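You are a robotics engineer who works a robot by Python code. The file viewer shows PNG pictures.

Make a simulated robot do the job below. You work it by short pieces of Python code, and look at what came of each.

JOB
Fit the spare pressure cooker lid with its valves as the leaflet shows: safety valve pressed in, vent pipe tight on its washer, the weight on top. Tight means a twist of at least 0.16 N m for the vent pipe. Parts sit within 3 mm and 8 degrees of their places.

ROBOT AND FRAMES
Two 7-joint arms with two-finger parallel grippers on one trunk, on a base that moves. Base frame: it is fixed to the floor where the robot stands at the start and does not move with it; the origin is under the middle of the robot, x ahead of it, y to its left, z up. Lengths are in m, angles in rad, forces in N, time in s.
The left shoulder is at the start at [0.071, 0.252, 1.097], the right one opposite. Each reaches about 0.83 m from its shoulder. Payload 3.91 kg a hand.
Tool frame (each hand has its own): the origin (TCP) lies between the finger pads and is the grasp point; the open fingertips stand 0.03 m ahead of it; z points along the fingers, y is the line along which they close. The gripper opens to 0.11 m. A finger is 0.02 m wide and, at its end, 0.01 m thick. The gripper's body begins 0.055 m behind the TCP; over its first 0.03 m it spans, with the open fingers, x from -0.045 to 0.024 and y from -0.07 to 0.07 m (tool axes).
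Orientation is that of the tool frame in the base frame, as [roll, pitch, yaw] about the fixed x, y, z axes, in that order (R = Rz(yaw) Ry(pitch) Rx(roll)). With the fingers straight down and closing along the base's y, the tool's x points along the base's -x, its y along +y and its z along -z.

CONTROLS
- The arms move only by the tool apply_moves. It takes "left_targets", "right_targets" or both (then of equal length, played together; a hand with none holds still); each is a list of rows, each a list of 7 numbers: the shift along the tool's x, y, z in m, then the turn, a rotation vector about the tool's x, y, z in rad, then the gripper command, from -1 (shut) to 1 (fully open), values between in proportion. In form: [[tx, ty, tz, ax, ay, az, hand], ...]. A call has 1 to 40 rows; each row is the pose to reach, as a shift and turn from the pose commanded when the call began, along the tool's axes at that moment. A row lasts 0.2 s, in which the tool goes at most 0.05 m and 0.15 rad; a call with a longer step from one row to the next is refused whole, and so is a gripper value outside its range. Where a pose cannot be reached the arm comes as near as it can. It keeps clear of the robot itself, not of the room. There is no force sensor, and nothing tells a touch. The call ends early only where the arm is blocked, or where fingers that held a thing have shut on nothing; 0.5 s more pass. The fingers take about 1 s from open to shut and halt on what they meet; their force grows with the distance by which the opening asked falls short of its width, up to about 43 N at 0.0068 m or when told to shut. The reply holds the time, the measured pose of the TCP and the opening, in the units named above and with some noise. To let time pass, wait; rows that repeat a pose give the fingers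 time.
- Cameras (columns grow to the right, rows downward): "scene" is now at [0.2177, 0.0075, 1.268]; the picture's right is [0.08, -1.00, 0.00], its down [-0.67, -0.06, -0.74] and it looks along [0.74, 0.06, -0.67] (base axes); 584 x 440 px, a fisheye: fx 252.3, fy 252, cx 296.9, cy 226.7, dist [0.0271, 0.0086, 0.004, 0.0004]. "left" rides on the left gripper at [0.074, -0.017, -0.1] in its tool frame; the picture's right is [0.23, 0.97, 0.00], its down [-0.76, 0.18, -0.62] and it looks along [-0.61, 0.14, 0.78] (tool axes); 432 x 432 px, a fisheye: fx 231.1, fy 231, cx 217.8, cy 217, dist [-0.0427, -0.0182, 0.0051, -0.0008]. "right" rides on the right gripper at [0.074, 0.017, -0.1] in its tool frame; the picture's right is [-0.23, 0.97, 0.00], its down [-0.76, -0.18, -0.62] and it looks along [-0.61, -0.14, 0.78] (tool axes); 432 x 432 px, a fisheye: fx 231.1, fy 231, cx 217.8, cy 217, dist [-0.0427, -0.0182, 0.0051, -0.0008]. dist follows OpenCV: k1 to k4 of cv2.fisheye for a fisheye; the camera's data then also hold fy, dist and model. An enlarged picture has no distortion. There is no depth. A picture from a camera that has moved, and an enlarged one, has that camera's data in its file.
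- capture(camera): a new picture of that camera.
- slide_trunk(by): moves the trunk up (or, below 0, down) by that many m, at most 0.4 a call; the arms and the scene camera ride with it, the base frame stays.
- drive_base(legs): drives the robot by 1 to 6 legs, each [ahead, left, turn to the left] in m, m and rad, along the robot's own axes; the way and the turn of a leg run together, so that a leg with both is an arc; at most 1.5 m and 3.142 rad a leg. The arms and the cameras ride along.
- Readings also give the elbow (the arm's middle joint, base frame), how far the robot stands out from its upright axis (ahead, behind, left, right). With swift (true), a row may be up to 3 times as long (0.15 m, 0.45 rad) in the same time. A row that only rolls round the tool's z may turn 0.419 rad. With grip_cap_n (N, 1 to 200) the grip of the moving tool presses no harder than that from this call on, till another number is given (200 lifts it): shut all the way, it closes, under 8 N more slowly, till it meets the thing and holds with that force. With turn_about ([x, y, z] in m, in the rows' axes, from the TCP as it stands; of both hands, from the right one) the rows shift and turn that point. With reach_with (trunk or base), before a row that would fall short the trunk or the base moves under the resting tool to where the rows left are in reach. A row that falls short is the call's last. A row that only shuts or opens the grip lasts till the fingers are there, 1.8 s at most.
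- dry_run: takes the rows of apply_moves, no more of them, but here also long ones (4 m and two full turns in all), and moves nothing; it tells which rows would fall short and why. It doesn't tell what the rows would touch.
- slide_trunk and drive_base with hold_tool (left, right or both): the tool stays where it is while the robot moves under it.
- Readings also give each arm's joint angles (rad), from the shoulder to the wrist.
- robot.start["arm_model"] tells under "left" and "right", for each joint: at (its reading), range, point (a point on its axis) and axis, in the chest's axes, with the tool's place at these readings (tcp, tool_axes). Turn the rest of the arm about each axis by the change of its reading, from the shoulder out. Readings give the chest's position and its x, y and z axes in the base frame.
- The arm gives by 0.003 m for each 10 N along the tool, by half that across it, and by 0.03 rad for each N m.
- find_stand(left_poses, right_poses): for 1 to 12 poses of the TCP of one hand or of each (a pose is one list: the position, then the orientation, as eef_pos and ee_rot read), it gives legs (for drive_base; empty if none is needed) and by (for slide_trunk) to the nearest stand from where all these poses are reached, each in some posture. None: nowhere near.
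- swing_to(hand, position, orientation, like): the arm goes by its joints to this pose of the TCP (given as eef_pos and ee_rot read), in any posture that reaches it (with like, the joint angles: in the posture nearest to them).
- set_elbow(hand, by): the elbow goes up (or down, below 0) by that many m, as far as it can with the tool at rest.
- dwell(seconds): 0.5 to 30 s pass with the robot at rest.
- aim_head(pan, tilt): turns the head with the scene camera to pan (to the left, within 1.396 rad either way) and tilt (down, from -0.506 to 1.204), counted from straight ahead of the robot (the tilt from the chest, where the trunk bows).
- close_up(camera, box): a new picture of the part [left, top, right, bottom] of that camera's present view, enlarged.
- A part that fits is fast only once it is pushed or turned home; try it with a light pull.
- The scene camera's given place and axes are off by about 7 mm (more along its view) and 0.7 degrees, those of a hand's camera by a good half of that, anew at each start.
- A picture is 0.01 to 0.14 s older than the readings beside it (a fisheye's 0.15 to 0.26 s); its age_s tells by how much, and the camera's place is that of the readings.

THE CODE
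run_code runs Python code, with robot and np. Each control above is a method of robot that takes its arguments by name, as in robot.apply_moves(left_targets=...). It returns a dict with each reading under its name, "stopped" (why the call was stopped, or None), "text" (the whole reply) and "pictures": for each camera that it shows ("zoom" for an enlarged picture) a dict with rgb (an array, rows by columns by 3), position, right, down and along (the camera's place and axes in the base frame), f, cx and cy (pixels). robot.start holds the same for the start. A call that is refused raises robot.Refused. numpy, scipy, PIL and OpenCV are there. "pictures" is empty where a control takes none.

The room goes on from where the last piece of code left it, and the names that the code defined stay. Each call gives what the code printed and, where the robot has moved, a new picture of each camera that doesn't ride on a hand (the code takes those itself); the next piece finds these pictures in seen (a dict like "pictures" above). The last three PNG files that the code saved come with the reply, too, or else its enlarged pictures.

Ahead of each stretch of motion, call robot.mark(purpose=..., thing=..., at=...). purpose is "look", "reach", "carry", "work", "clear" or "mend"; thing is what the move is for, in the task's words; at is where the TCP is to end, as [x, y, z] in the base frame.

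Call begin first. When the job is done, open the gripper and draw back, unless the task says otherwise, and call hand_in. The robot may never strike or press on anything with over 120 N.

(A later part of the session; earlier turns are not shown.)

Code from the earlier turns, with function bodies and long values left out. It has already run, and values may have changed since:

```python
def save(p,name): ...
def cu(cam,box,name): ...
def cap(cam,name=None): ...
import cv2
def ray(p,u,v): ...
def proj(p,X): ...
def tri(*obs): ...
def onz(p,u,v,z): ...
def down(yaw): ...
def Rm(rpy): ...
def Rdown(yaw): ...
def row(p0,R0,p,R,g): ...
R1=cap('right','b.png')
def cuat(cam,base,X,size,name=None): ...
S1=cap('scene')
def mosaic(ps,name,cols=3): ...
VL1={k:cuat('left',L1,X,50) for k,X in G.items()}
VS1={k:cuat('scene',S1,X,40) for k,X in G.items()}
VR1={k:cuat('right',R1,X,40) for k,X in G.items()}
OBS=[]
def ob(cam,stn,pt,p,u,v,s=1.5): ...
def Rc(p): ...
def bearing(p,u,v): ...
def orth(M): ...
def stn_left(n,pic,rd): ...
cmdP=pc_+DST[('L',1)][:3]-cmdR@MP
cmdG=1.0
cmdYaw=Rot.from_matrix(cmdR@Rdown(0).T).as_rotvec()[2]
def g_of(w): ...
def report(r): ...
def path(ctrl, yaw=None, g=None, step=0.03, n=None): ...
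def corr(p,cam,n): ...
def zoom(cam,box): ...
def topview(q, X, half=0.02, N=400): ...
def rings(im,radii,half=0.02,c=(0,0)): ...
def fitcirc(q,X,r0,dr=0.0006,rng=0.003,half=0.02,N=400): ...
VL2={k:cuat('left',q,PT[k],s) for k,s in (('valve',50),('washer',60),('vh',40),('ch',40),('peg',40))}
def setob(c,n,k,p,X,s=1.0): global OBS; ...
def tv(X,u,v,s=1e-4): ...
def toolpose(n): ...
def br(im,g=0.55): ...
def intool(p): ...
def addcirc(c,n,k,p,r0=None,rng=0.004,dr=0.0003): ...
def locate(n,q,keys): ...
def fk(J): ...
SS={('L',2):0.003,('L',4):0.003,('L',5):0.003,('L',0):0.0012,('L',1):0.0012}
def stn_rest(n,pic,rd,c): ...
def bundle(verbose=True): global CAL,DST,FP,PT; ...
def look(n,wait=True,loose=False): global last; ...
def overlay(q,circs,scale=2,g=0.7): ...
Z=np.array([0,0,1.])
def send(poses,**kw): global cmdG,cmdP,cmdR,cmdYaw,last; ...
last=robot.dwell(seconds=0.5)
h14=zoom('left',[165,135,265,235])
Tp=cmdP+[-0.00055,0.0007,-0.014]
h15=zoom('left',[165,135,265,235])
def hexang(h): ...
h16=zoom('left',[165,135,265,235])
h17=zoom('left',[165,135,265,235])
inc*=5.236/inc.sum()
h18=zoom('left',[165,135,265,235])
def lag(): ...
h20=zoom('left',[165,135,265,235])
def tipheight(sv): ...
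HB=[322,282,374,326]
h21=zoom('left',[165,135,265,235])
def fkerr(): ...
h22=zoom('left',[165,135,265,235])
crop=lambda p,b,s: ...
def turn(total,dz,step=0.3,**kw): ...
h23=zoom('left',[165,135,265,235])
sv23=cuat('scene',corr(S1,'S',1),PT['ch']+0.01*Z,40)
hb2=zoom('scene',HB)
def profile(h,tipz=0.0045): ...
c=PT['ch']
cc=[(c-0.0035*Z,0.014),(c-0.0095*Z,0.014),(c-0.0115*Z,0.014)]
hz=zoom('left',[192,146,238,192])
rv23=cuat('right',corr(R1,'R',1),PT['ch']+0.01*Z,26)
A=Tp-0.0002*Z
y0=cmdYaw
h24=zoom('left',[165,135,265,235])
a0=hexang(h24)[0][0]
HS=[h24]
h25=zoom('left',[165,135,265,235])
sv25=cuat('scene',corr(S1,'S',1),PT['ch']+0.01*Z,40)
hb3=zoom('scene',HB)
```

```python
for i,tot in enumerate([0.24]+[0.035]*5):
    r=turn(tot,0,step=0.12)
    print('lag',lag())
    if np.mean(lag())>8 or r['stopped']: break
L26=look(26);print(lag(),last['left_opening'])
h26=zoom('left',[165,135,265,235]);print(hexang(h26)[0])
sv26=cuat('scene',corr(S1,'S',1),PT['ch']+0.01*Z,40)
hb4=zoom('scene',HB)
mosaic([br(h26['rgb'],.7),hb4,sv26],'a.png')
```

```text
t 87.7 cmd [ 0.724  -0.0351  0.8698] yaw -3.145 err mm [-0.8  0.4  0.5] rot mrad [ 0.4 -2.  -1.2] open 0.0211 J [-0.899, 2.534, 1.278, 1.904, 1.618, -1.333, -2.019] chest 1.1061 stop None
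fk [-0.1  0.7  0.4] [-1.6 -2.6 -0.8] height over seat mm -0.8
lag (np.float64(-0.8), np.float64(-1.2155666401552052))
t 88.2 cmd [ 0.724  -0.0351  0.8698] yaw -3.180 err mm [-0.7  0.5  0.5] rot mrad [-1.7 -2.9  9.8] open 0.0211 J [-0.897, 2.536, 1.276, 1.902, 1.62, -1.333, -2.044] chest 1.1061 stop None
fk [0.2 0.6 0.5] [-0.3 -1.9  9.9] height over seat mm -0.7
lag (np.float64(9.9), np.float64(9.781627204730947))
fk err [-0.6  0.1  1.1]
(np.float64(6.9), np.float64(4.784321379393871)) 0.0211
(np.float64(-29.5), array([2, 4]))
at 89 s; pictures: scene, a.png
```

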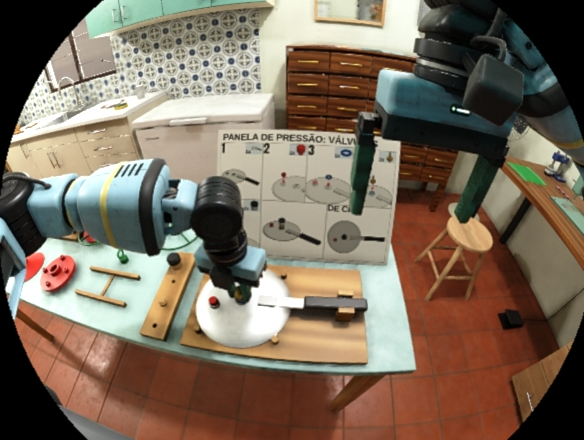

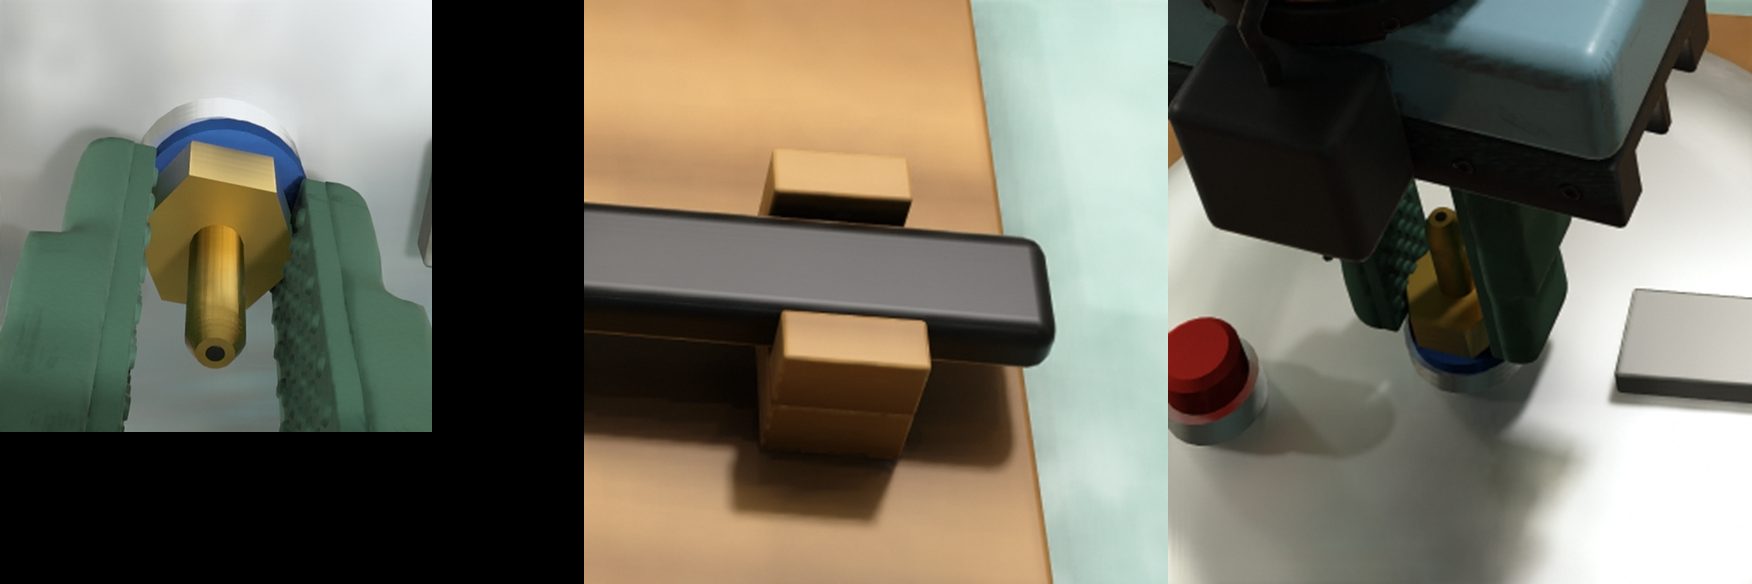

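```python
for i in range(3):
    r=turn(0.025,0,step=0.12)
    last=robot.dwell(seconds=0.5)
    print('lag at rest',lag(),last['left_opening'],last['left_joint angles'])
    if np.mean(lag())>9 or r['stopped']: break
h27=zoom('left',[165,135,265,235]);print(hexang(h27)[0])
sv27=cuat('scene',corr(S1,'S',1),PT['ch']+0.01*Z,40)
hb5=zoom('scene',HB)
mosaic([br(h27['rgb'],.7),hb5,sv27],'a.png')
```

```text
t 89.3 cmd [ 0.724  -0.0351  0.8698] yaw -3.205 err mm [-0.7  0.5  0.5] rot mrad [-1.6  0.1  9.8] open 0.0211 J [-0.897, 2.536, 1.274, 1.902, 1.62, -1.332, -2.07] chest 1.1061 stop None
fk [ 0.   0.8 -0.1] [ 0.3 -1.   9.2] height over seat mm -1.3
lag at rest (np.float64(4.2), np.float64(4.782833765381692)) 0.0211 [-0.897, 2.536, 1.274, 1.902, 1.62, -1.332, -2.075]
t 90.3 cmd [ 0.724  -0.0351  0.8698] yaw -3.230 err mm [-0.5  0.3  1.2] rot mrad [-0.8 -2.9 12.8] open 0.0211 J [-0.897, 2.536, 1.274, 1.902, 1.62, -1.332, -2.091] chest 1.1061 stop None
fk [ 0.   0.8 -0.1] [ 0.3 -1.  13.2] height over seat mm -1.3
lag at rest (np.float64(10.2), np.float64(9.784320816374677)) 0.0211 [-0.895, 2.536, 1.274, 1.902, 1.62, -1.332, -2.094]
(np.float64(-30.0), array([2, 2]))
at 91 s; pictures: scene, a.png
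```

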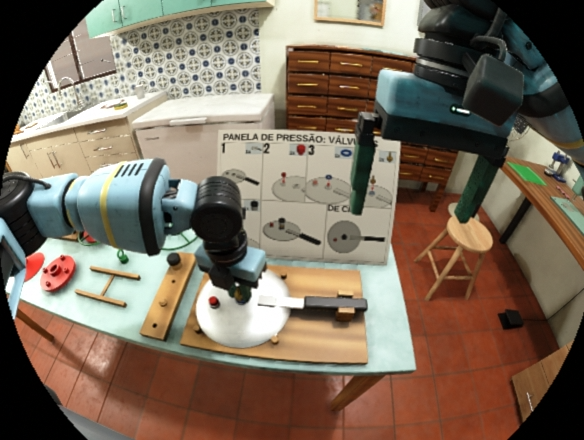

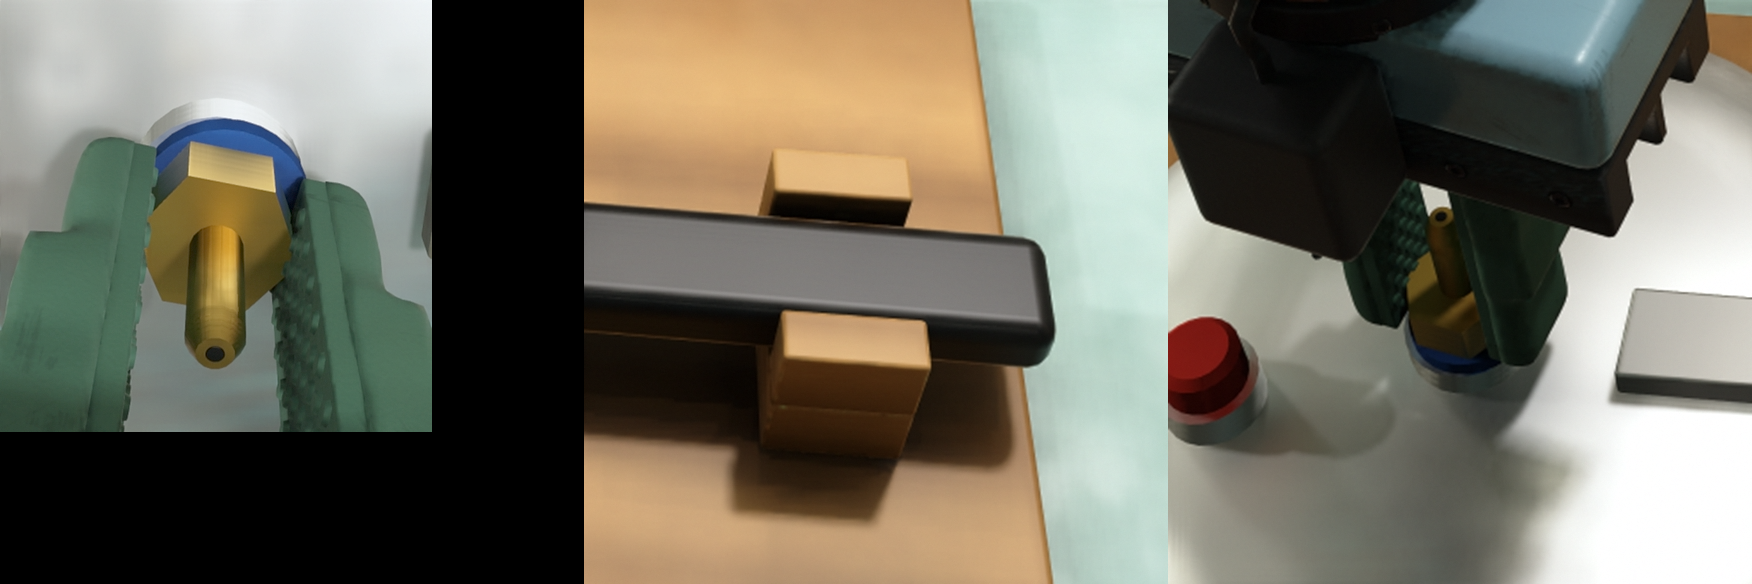

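```python
r=turn(0.05,0,step=0.03)
last=robot.dwell(seconds=0.5)
print('lag at rest',lag(),last['left_opening'],last['left_joint angles'])
h28=zoom('left',[165,135,265,235]);print(hexang(h28)[0]);L28=cap('left')
bg28=zoom('left',[150,20,290,130])
hb6=zoom('scene',HB)
if np.mean(lag())>7:
    robot.mark(purpose='clear',thing='vent pipe',at=cmdP.tolist())
    r=send([(cmdP.copy(),cmdYaw,g_of(0.05))])
    print('released',lag())
h29=zoom('left',[165,135,265,235]);print(hexang(h29)[0])
mosaic([br(h28['rgb'],.7),br(h29['rgb'],.7),hb6],'a.png')
```

```text
t 91.4 cmd [ 0.724  -0.0351  0.8698] yaw -3.280 err mm [-0.3  0.3  1.2] rot mrad [ 1.4 -1.2 12.8] open 0.0212 J [-0.895, 2.536, 1.272, 1.902, 1.621, -1.33, -2.142] chest 1.1061 stop None
fk [0.2 0.9 0.1] [-0.2 -1.6 12.6] height over seat mm -1.1
lag at rest (np.float64(7.6), np.float64(7.783226970449711)) 0.0212 [-0.895, 2.536, 1.272, 1.902, 1.621, -1.33, -2.147]
(np.float64(28.5), array([0, 4]))
t 92.5 cmd [ 0.724  -0.0351  0.8698] yaw -3.280 err mm [-0.3  0.3  1.2] rot mrad [-1.  -2.9 -0.2] open 0.0497 J [-0.895, 2.536, 1.272, 1.902, 1.621, -1.33, -2.155] chest 1.1061 stop None
released (np.float64(-0.4), np.float64(-0.2168632207867951))
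(np.float64(28.0), array([2, 4]))
at 93 s; pictures: scene, a.png
```

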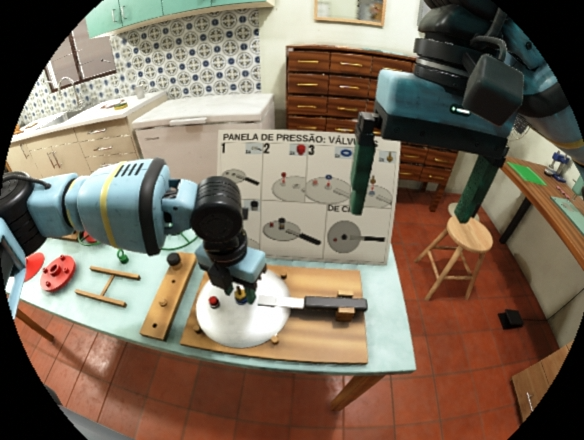

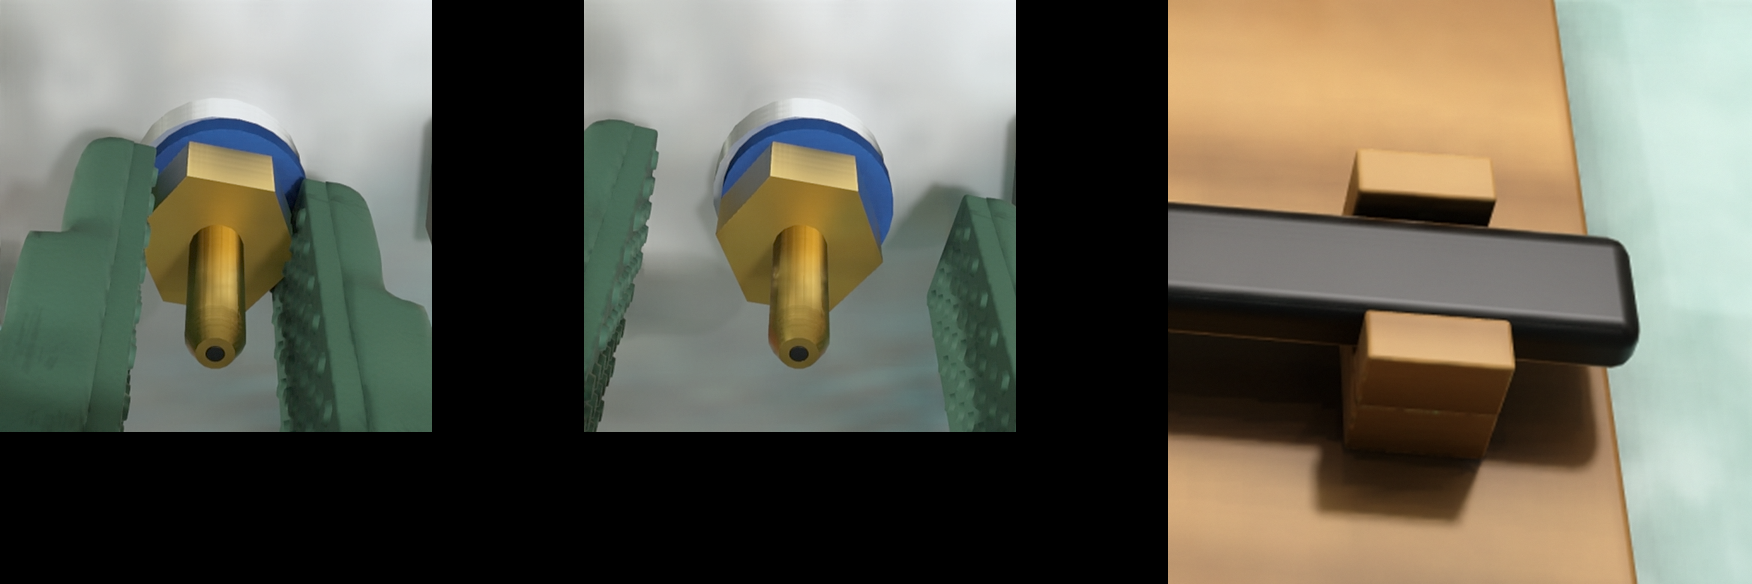

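```python
L29=look(29,wait=False);SS[('L',29)]=0.001
PT['ptip']=PT['ch']+0.0375*Z
X,r_,i1=fitcirc(corr(h29,'L',29),PT['ptip'],0.0012,0.0002,0.003,half=0.008);print('ptip',X-PT['ptip'],r_);setob('L',29,'ptip',h29,X)
VL29,ims=locate(29,corr(L29,'L',29),('peg',))
cmd29=cmdP.copy()
A=cmdP.copy();T=PT['weight']+[0,0.0003,0.013]
robot.mark(purpose='reach',thing='weight',at=T.tolist())
ps=path([A+0.06*Z,A+0.085*Z,A+0.085*Z,T+0.07*Z,T+0.06*Z,T+0.04*Z,T],yaw=0.147-np.pi,g=g_of(0.056),step=0.034)
print(np.array([np.r_[p[0],p[1]] for p in ps]))
assert all(p[0][2]>0.912 for p in ps if 0.008<p[0][1]-A[1]<0.05)
r=send(ps)
L30=look(30);q=corr(L30,'L',30)
h30=zoom('left',[160,135,270,245])
VL30={k:cuat('left',q,X,40) for k,X in (('ptip',PT['ptip']-0.015*Z),('vtop',PT['vtop']))}
X,r_,i2=fitcirc(corr(h30,'L',30),PT['weight'],0.0128,0.0005,0.003,half=0.025);print('weight',X-PT['weight'],r_)
mosaic([br(h30['rgb'],.6),L30,*VL30.values(),i1,i2]+ims,'a.png',4)
sv30=cuat('scene',corr(S1,'S',1),PT['ch']+0.01*Z,40);save(sv30,'b.png')
```

```text
fk err [-0.6  0.5  0.6]
ptip [0.0018 0.0006 0.    ] 0.0012
peg L 29 [-3.   -3.35  0.  ] 5.42
[[ 0.724  -0.0351  0.8814 -3.2693]
 [ 0.724  -0.0349  0.9002 -3.2513]
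 [ 0.7251 -0.0303  0.9242 -3.2277]
 [ 0.7307 -0.0075  0.9394 -3.1999]
 [ 0.7383  0.0233  0.9415 -3.1694]
 [ 0.7462  0.0556  0.939  -3.1375]
 [ 0.754   0.0876  0.9338 -3.1056]
 [ 0.7614  0.1176  0.926  -3.075 ]
 [ 0.7676  0.143   0.9138 -3.0473]
 [ 0.7708  0.156   0.8938 -3.0237]
 [ 0.7712  0.1574  0.8751 -3.0057]
 [ 0.7712  0.1575  0.8635 -2.9946]]
t 95.3 cmd [0.7712 0.1575 0.8635] yaw -2.995 err mm [-0.9  0.6  1.5] rot mrad [0.4 1.1 3. ] open 0.0557 J [-0.904, 2.248, 1.236, 1.614, 1.651, -1.347, -2.443] chest 1.1072 stop None
fk err [-1.7 -0.4 -0. ]
weight [ 0.0007 -0.0013  0.    ] 0.012143750000000002
at 96 s; pictures: scene, a.png, b.png
```

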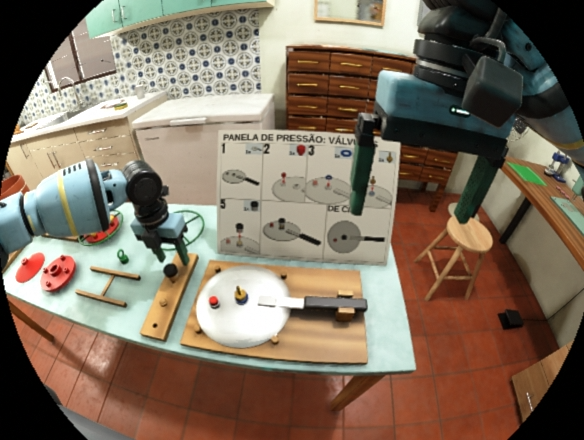

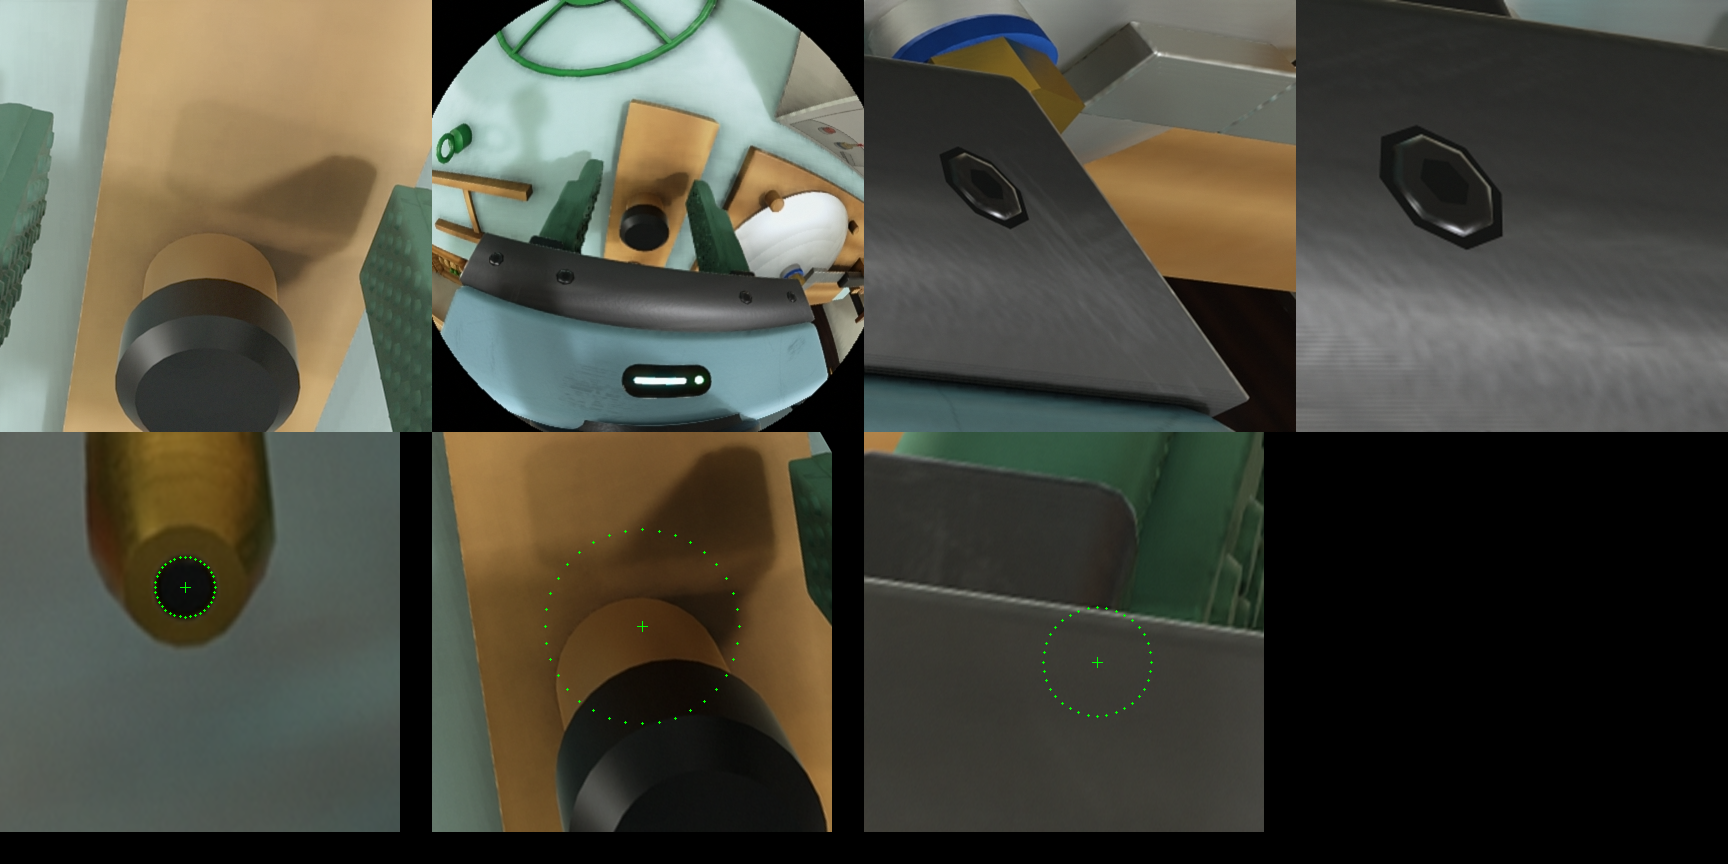

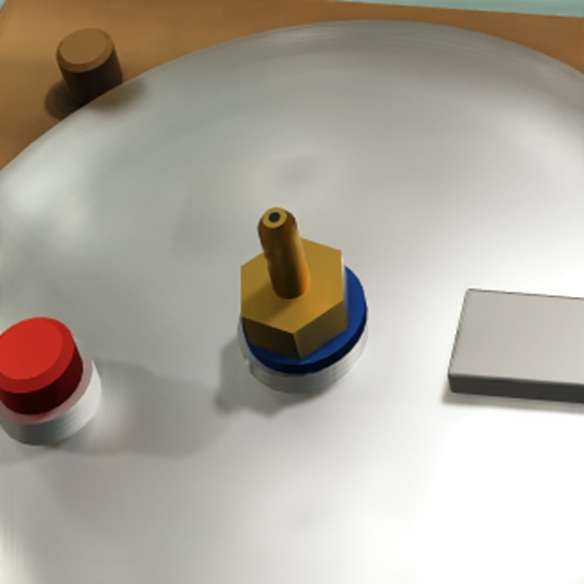

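```python
OBS[:]=[o for o in OBS if o[:3]!=('L',29,'peg')]
hw=zoom('left',[175,185,250,260])
sw=cuat('scene',corr(S1,'S',1),PT['weight']-[0.012,0,0.01],44)
rw_=cuat('right',corr(R1,'R',1),PT['weight']-[0.012,0,0.01],30)
h30b=zoom('left',[170,90,300,220])
mosaic([br(hw['rgb'],.6),br(sw['rgb'],.8),br(rw_['rgb'],.8),h30b,VS1['weight'],VR1['weight']],'a.png')
print(proj(corr(h30b,'L',30),PT['c3']),proj(corr(sw,'S',1),PT['c3']),proj(corr(sw,'S',1),PT['weight']))
```

```text
[368.694  157.1199] [579.3177 188.7808] [324.3546 219.6992]
at 96 s; pictures: a.png
```

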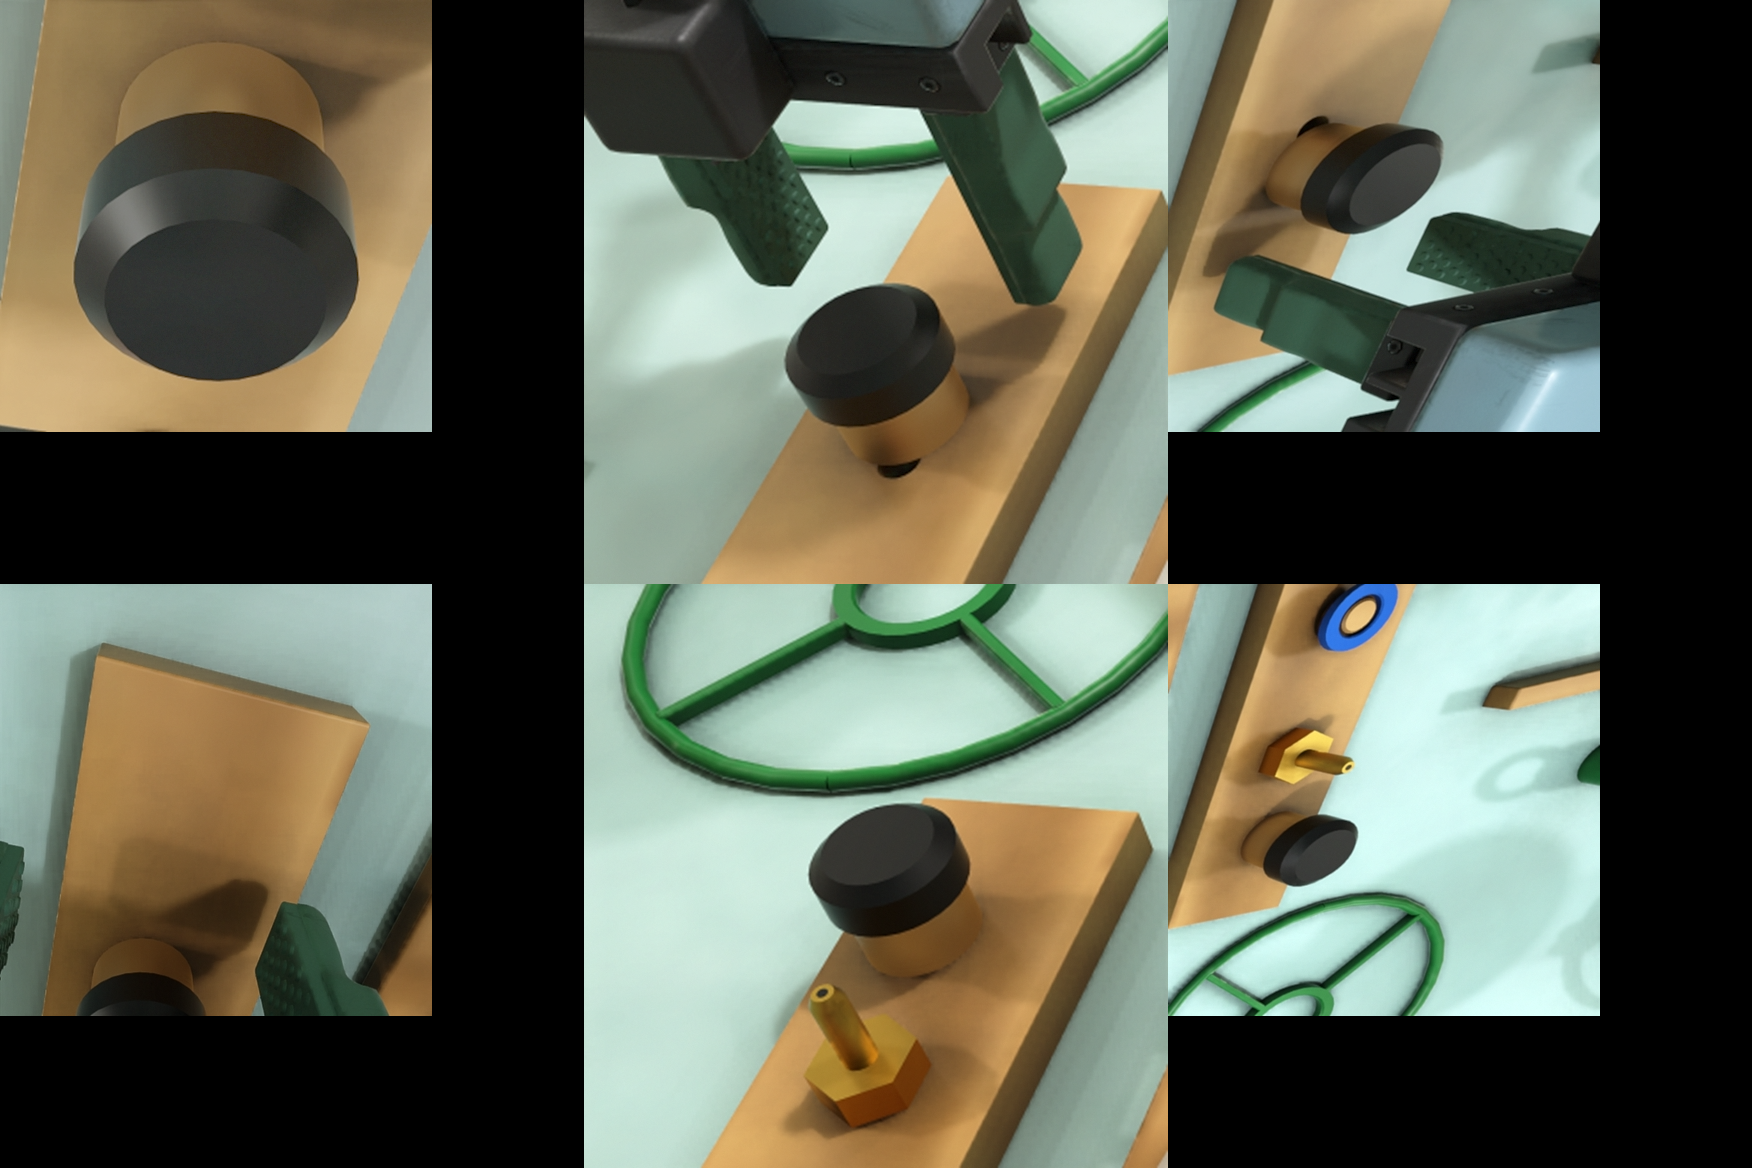

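```python
ob('L',30,'c3',h30b,369,141)
qw=corr(hw,'L',30)
Xn,e=tri((qw,216,301),(corr(sw,'S',1),858-584,330),(corr(rw_,'R',1),1395-1168,183));print(Xn,e)
zt=PT['weight'][2]
X0=onz(qw,216,301,zt)
X,r_,i1=fitcirc(qw,X0,0.0128,0.0006,0.0015,half=0.025);print(X,r_)
Xo,ro,i2=fitcirc(corr(VL1['weight'],'L',1),PT['weight'],0.0128,0.0006,0.0015,half=0.025);print(Xo,ro)
print('c3 seen',onz(corr(h30b,'L',30),369,141,0.8153),PT['c3'])
cw=[(X,r_),(X-0.004*Z,0.017),(X-0.016*Z,0.017),(X-0.035*Z,0.014)]
mosaic([i1,i2,overlay(qw,cw,1.5,.6),overlay(corr(sw,'S',1),cw,1.2)],'a.png',2)
```

```text
[0.7395 0.1486 0.8503] [0.0018, 0.0008, 0.0017]
[0.741  0.1476 0.8505] 0.012887500000000001
[0.771  0.1573 0.8505] 0.013043750000000002
c3 seen [0.8216 0.1262 0.8153] [0.8191 0.1253 0.8175]
at 96 s; pictures: a.png
```

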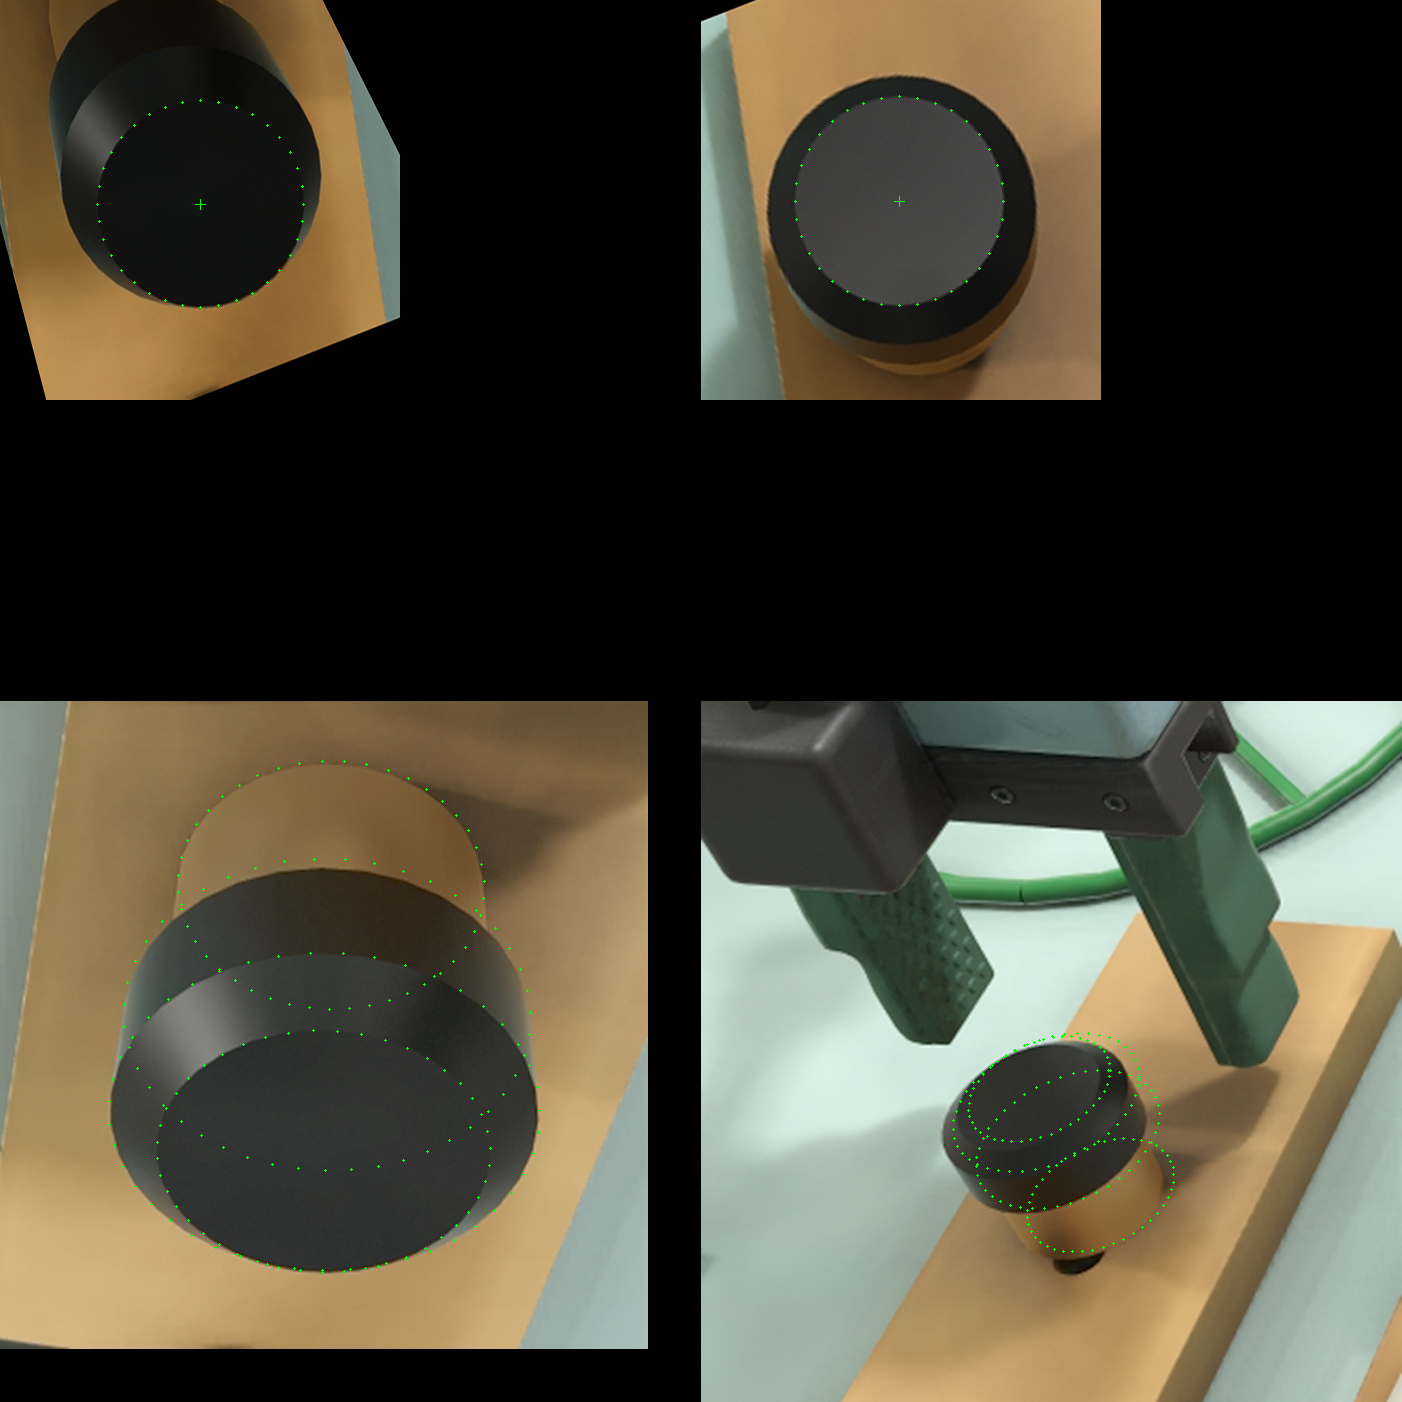

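```python
T=np.array([0.7406,0.1476,0.8635])
robot.mark(purpose='reach',thing='weight',at=T.tolist())
r=send(path([[0.758,0.150,0.8635],T],n=3))
L31=look(31)
h31=zoom('left',[165,135,265,235])
Xw,r_,i1=fitcirc(intool(h31),[0,0,-0.013],0.013,0.0003,0.004,half=0.025);print(Xw,r_)
mosaic([br(h31['rgb'],.6),br(i1,.6)],'a.png')
```

```text
t 96.8 cmd [0.7406 0.1476 0.8635] yaw -2.995 err mm [-0.9  1.1 -0.1] rot mrad [ 0.7 -0.9  1. ] open 0.0557 J [-0.88, 2.183, 1.213, 1.759, 1.625, -1.339, -2.363] chest 1.1072 stop None
fk err [-1.1  0.5 -1. ]
[ 0.0009  0.0004 -0.013 ] 0.01295
at 97 s; pictures: scene, a.png
```

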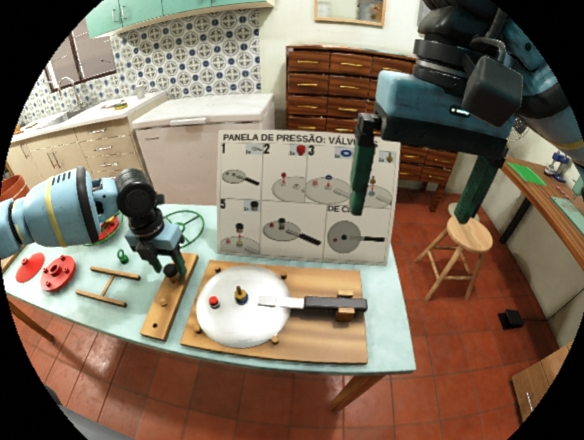

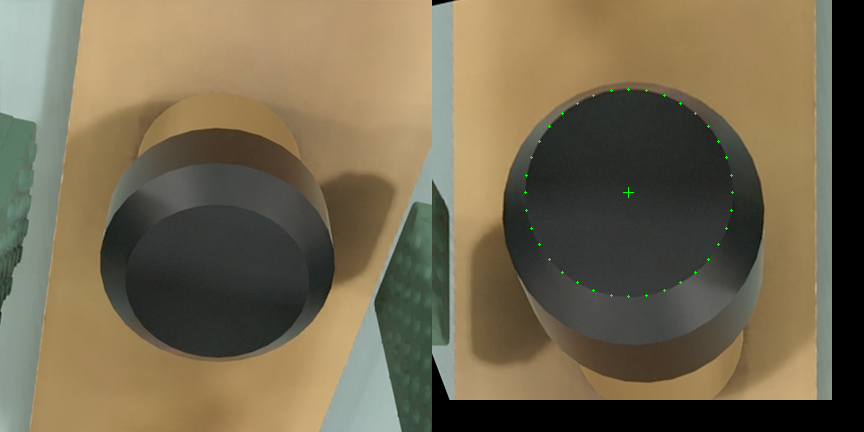

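```python
r=send([(cmdP.copy(),cmdYaw,-1)],grip_cap_n=25)
assert 0.030<r['left_opening']<0.036
A=cmdP.copy();T=np.array([0.7252,-0.0351,0.932])
robot.mark(purpose='carry',thing='weight',at=[0.7252,-0.0351,0.90])
ps=path([A+0.07*Z,A+0.1*Z,T+0.025*Z,T+0.02*Z,T],step=0.03)
print(np.array([p[0] for p in ps]))
r=send(ps)
L32=look(32)
h32=zoom('left',[165,115,275,225])
Xw,r_,i1=fitcirc(intool(h32),[0,0,-0.013],0.013,0.0003,0.004,half=0.025);print(Xw,r_)
hz=zoom('left',[190,115,250,175])
sv32=cuat('scene',corr(S1,'S',1),PT['ch']+0.035*Z,44)
rv32=cuat('right',corr(R1,'R',1),PT['ch']+0.03*Z,30)
mosaic([br(h32['rgb'],.7),br(hz['rgb'],.7),L32,br(sv32['rgb'],.8),rv32,br(i1,.6)],'a.png')
```

```text
t 98.4 cmd [0.7406 0.1476 0.8635] yaw -2.995 err mm [-0.6  0.8  0. ] rot mrad [0.4 1.1 1. ] open 0.0323 J [-0.88, 2.185, 1.213, 1.758, 1.625, -1.339, -2.363] chest 1.1072 stop None
[[ 0.7406  0.1476  0.8731]
 [ 0.7405  0.1468  0.8888]
 [ 0.7401  0.1422  0.9086]
 [ 0.7389  0.128   0.9278]
 [ 0.737   0.1049  0.9405]
 [ 0.7348  0.0783  0.9477]
 [ 0.7325  0.0509  0.9514]
 [ 0.7302  0.0245  0.9525]
 [ 0.7282  0.0005  0.9516]
 [ 0.7265 -0.0196  0.9484]
 [ 0.7254 -0.0331  0.9412]
 [ 0.7252 -0.0351  0.932 ]]
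t 101.2 cmd [ 0.7252 -0.0351  0.932 ] yaw -2.995 err mm [-0.2  0.3 -0.1] rot mrad [0.4 1.1 1. ] open 0.0323 J [-0.756, 2.534, 1.292, 1.899, 1.763, -1.395, -1.901] chest 1.1049 stop None
fk err [-0.6  1.3  1.6]
[ 0.001  -0.0001 -0.013 ] 0.01298125
at 102 s; pictures: scene, a.png
```

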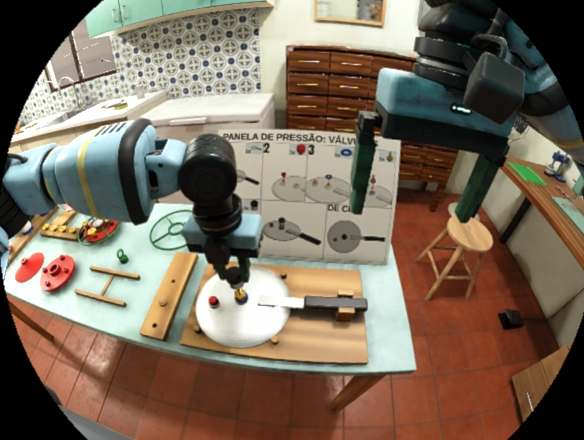

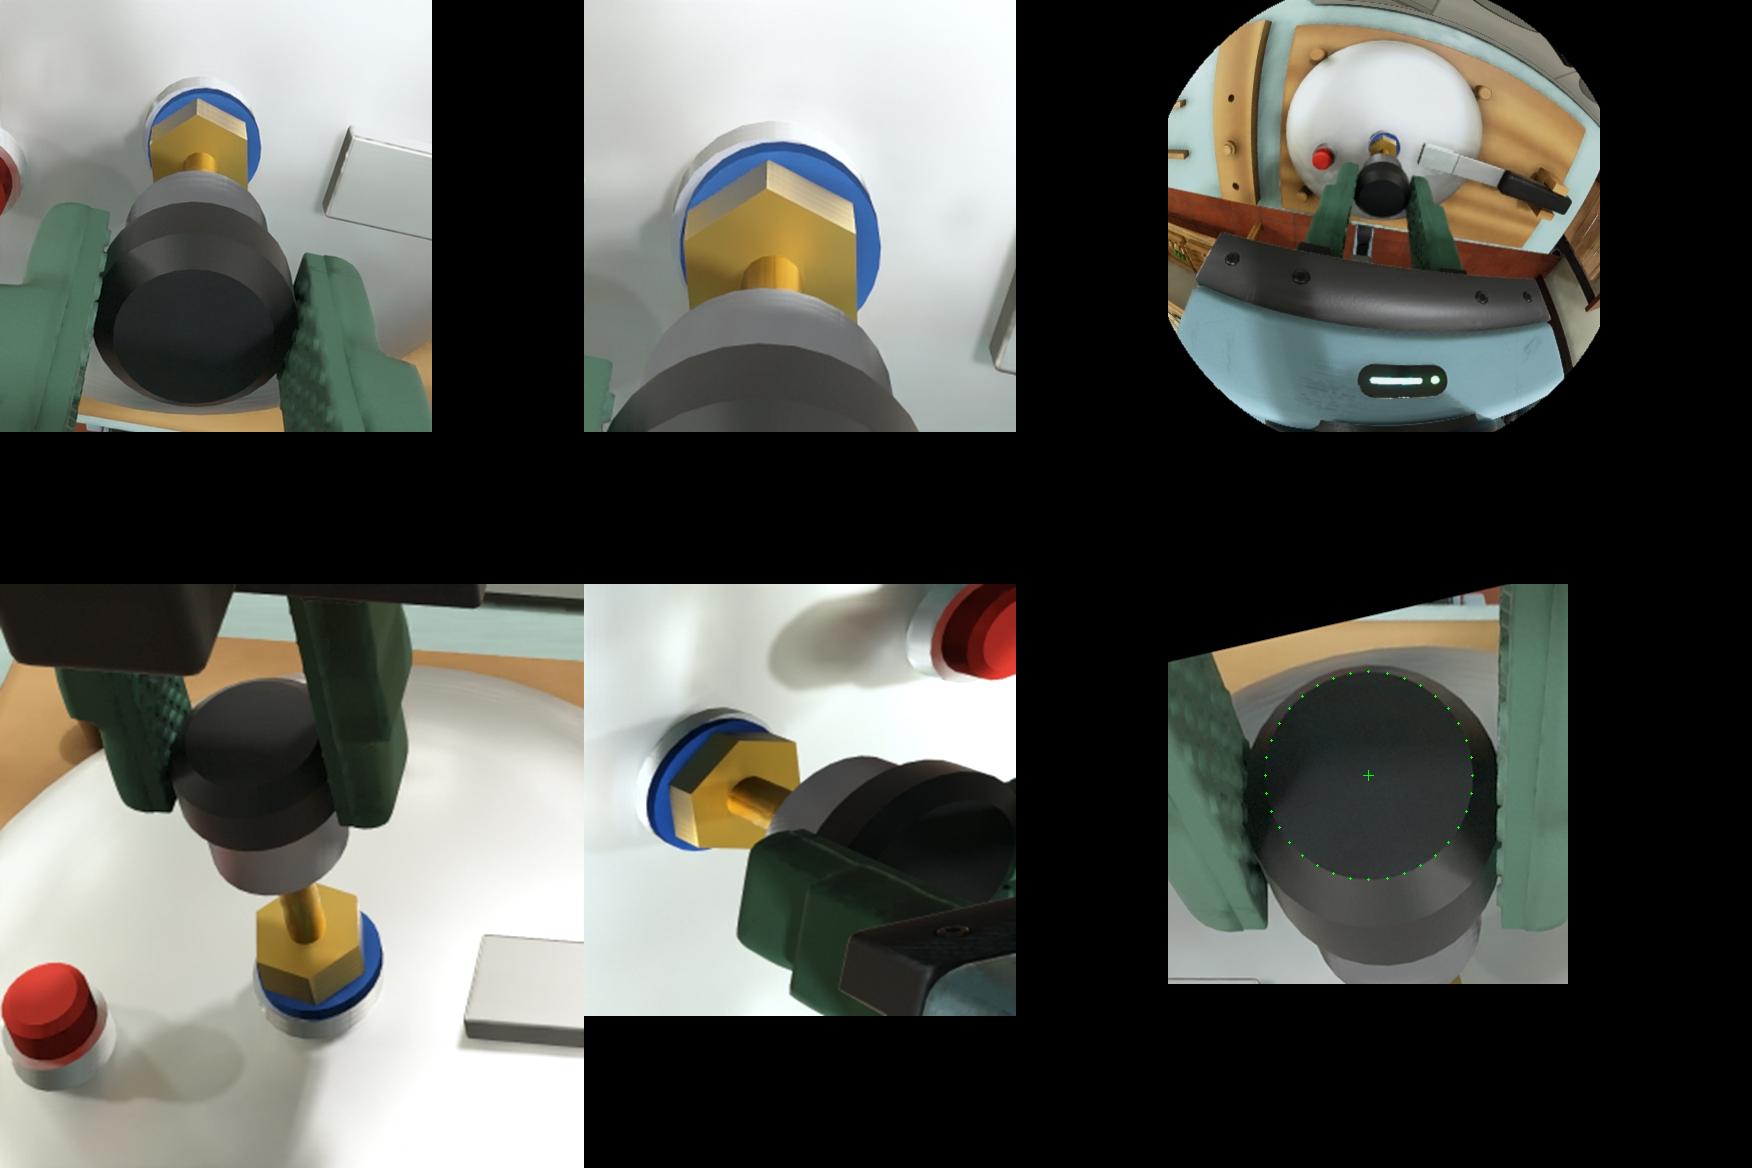

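```python
zh_=PT['ch'][2]+0.0125;zb=cmdP[2]-0.048
ims=[];A_=[];b_=[]
for nm,qq,cs in (('L',corr(hz,'L',32),[(685-584,235),(768-584,188),(856-584,232)]),('S',corr(sv32,'S',1),[(257,955-584),(309,977-584),(359,951-584)]),('R',corr(rv32,'R',1),[(697-584,845-584),(690-584,795-584),(739-584,741-584)])):
    C=np.array([onz(qq,u,v,zh_) for u,v in cs]);m=(C[0]+C[2])/2;d=C[2]-C[0];n=np.cross(d,Z);n/=np.linalg.norm(n);n*=np.sign(n@(m-C[1]))
    Hc=(2*(m+n*0.00635)+(C[1]+n*0.0127))/3
    if nm=='L':
        tp,tR=toolpose(32);Wb=tp+tR@[-Xw[0],Xw[1],0.048];im=rings(topview(qq,Wb),[0.014])
    else: Wb,rb,im=fitcirc(qq,np.r_[Hc[:2],zb],0.0139,0.0001,0.0025)
    ims+=[rings(topview(qq,Hc),[0.0127,0.004]),im]
    s=Wb-qq['position'];s=s[:2]/-s[2];e=(Wb-Hc)[:2];print(nm,'weight-hex mm',e*1000,'slope',s,np.linalg.norm(d))
    A_+=[[1,0,s[0]],[0,1,s[1]]];b_+=list(e)
sol=np.linalg.lstsq(np.array(A_),np.array(b_),rcond=None)[0];print(sol*1000)
mosaic(ims[0::2]+ims[1::2],'a.png')
```

```text
L weight-hex mm [-0.6365  0.2057] slope [-0.4854 -0.173 ] 0.021286099252419935
S weight-hex mm [-0.35   1.975] slope [0.6087 0.4307] 0.02170892659783789
R weight-hex mm [-0.2    1.275] slope [0.2765 0.6384] 0.021183130044695766
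[-0.5032  0.9106  0.8079]
at 102 s; pictures: a.png
```

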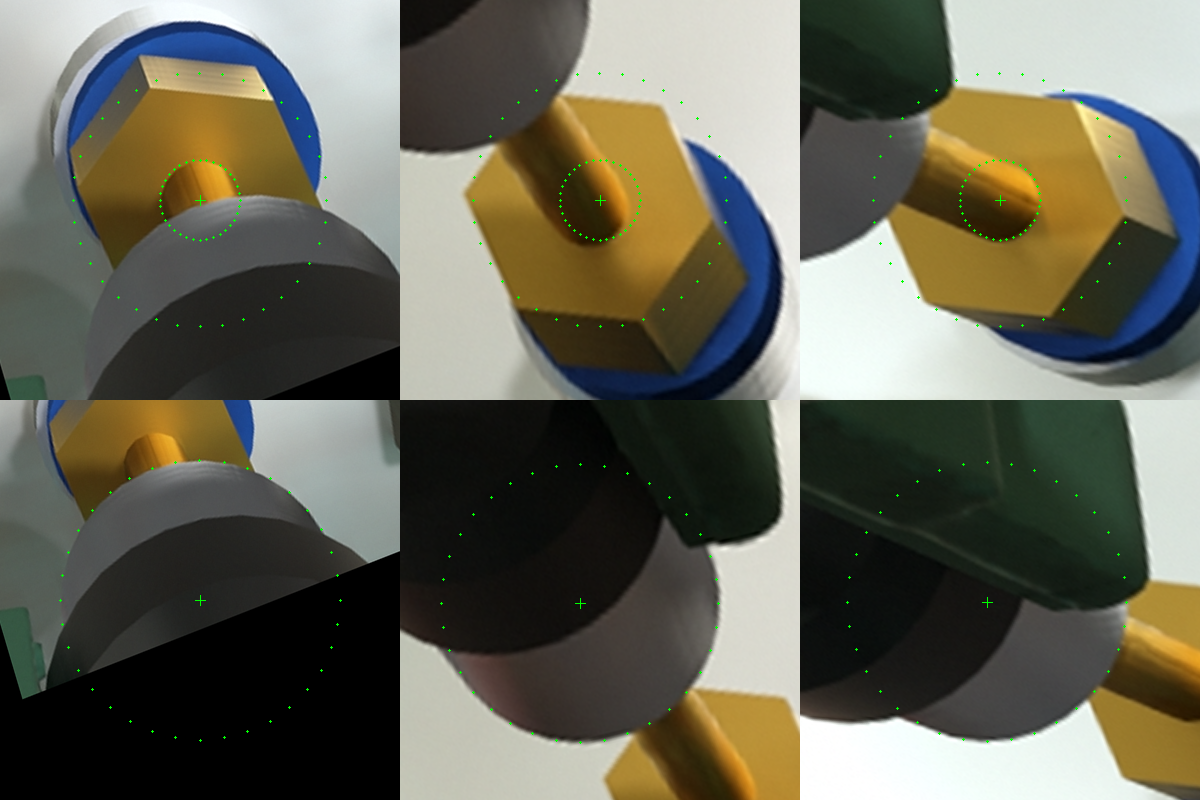

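```python
Tw=np.r_[cmdP[:2]+[0.0004,-0.0008],zh_+0.048]
r=send([(Tw+d*Z,cmdYaw,-1) for d in (0.030,0.026,0.021,0.015,0.009,0.004,0.001)])
L33=look(33);print(fkerr())
h33=zoom('left',[165,115,275,225])
print(fitcirc(intool(h33),[0,0,-0.013],0.013,0.0003,0.004,half=0.025)[:2])
sv33=cuat('scene',corr(S1,'S',1),PT['ch']+0.02*Z,44)
rv33=cuat('right',corr(R1,'R',1),PT['ch']+0.02*Z,30)
lf=zoom('scene',[262,206,304,248])
mosaic([br(h33['rgb'],.7),rv33,br(sv33['rgb'],.8),br(lf['rgb'],.8)],'a.png',2)
```

```text
t 103.6 cmd [ 0.7256 -0.0359  0.9   ] yaw -2.995 err mm [-1.8 -0.4  2.6] rot mrad [ 0.7 -0.9  1. ] open 0.0323 J [-0.824, 2.539, 1.274, 1.899, 1.693, -1.356, -1.883] chest 1.1093 stop None
fk err [-1.   1.1 -0.1]
(array([-1.2,  1.4,  3.3]), array([3.2, 0.9, 2.2]))
(array([ 0.001 , -0.0002, -0.013 ]), np.float64(0.01298125))
at 104 s; pictures: scene, a.png
```

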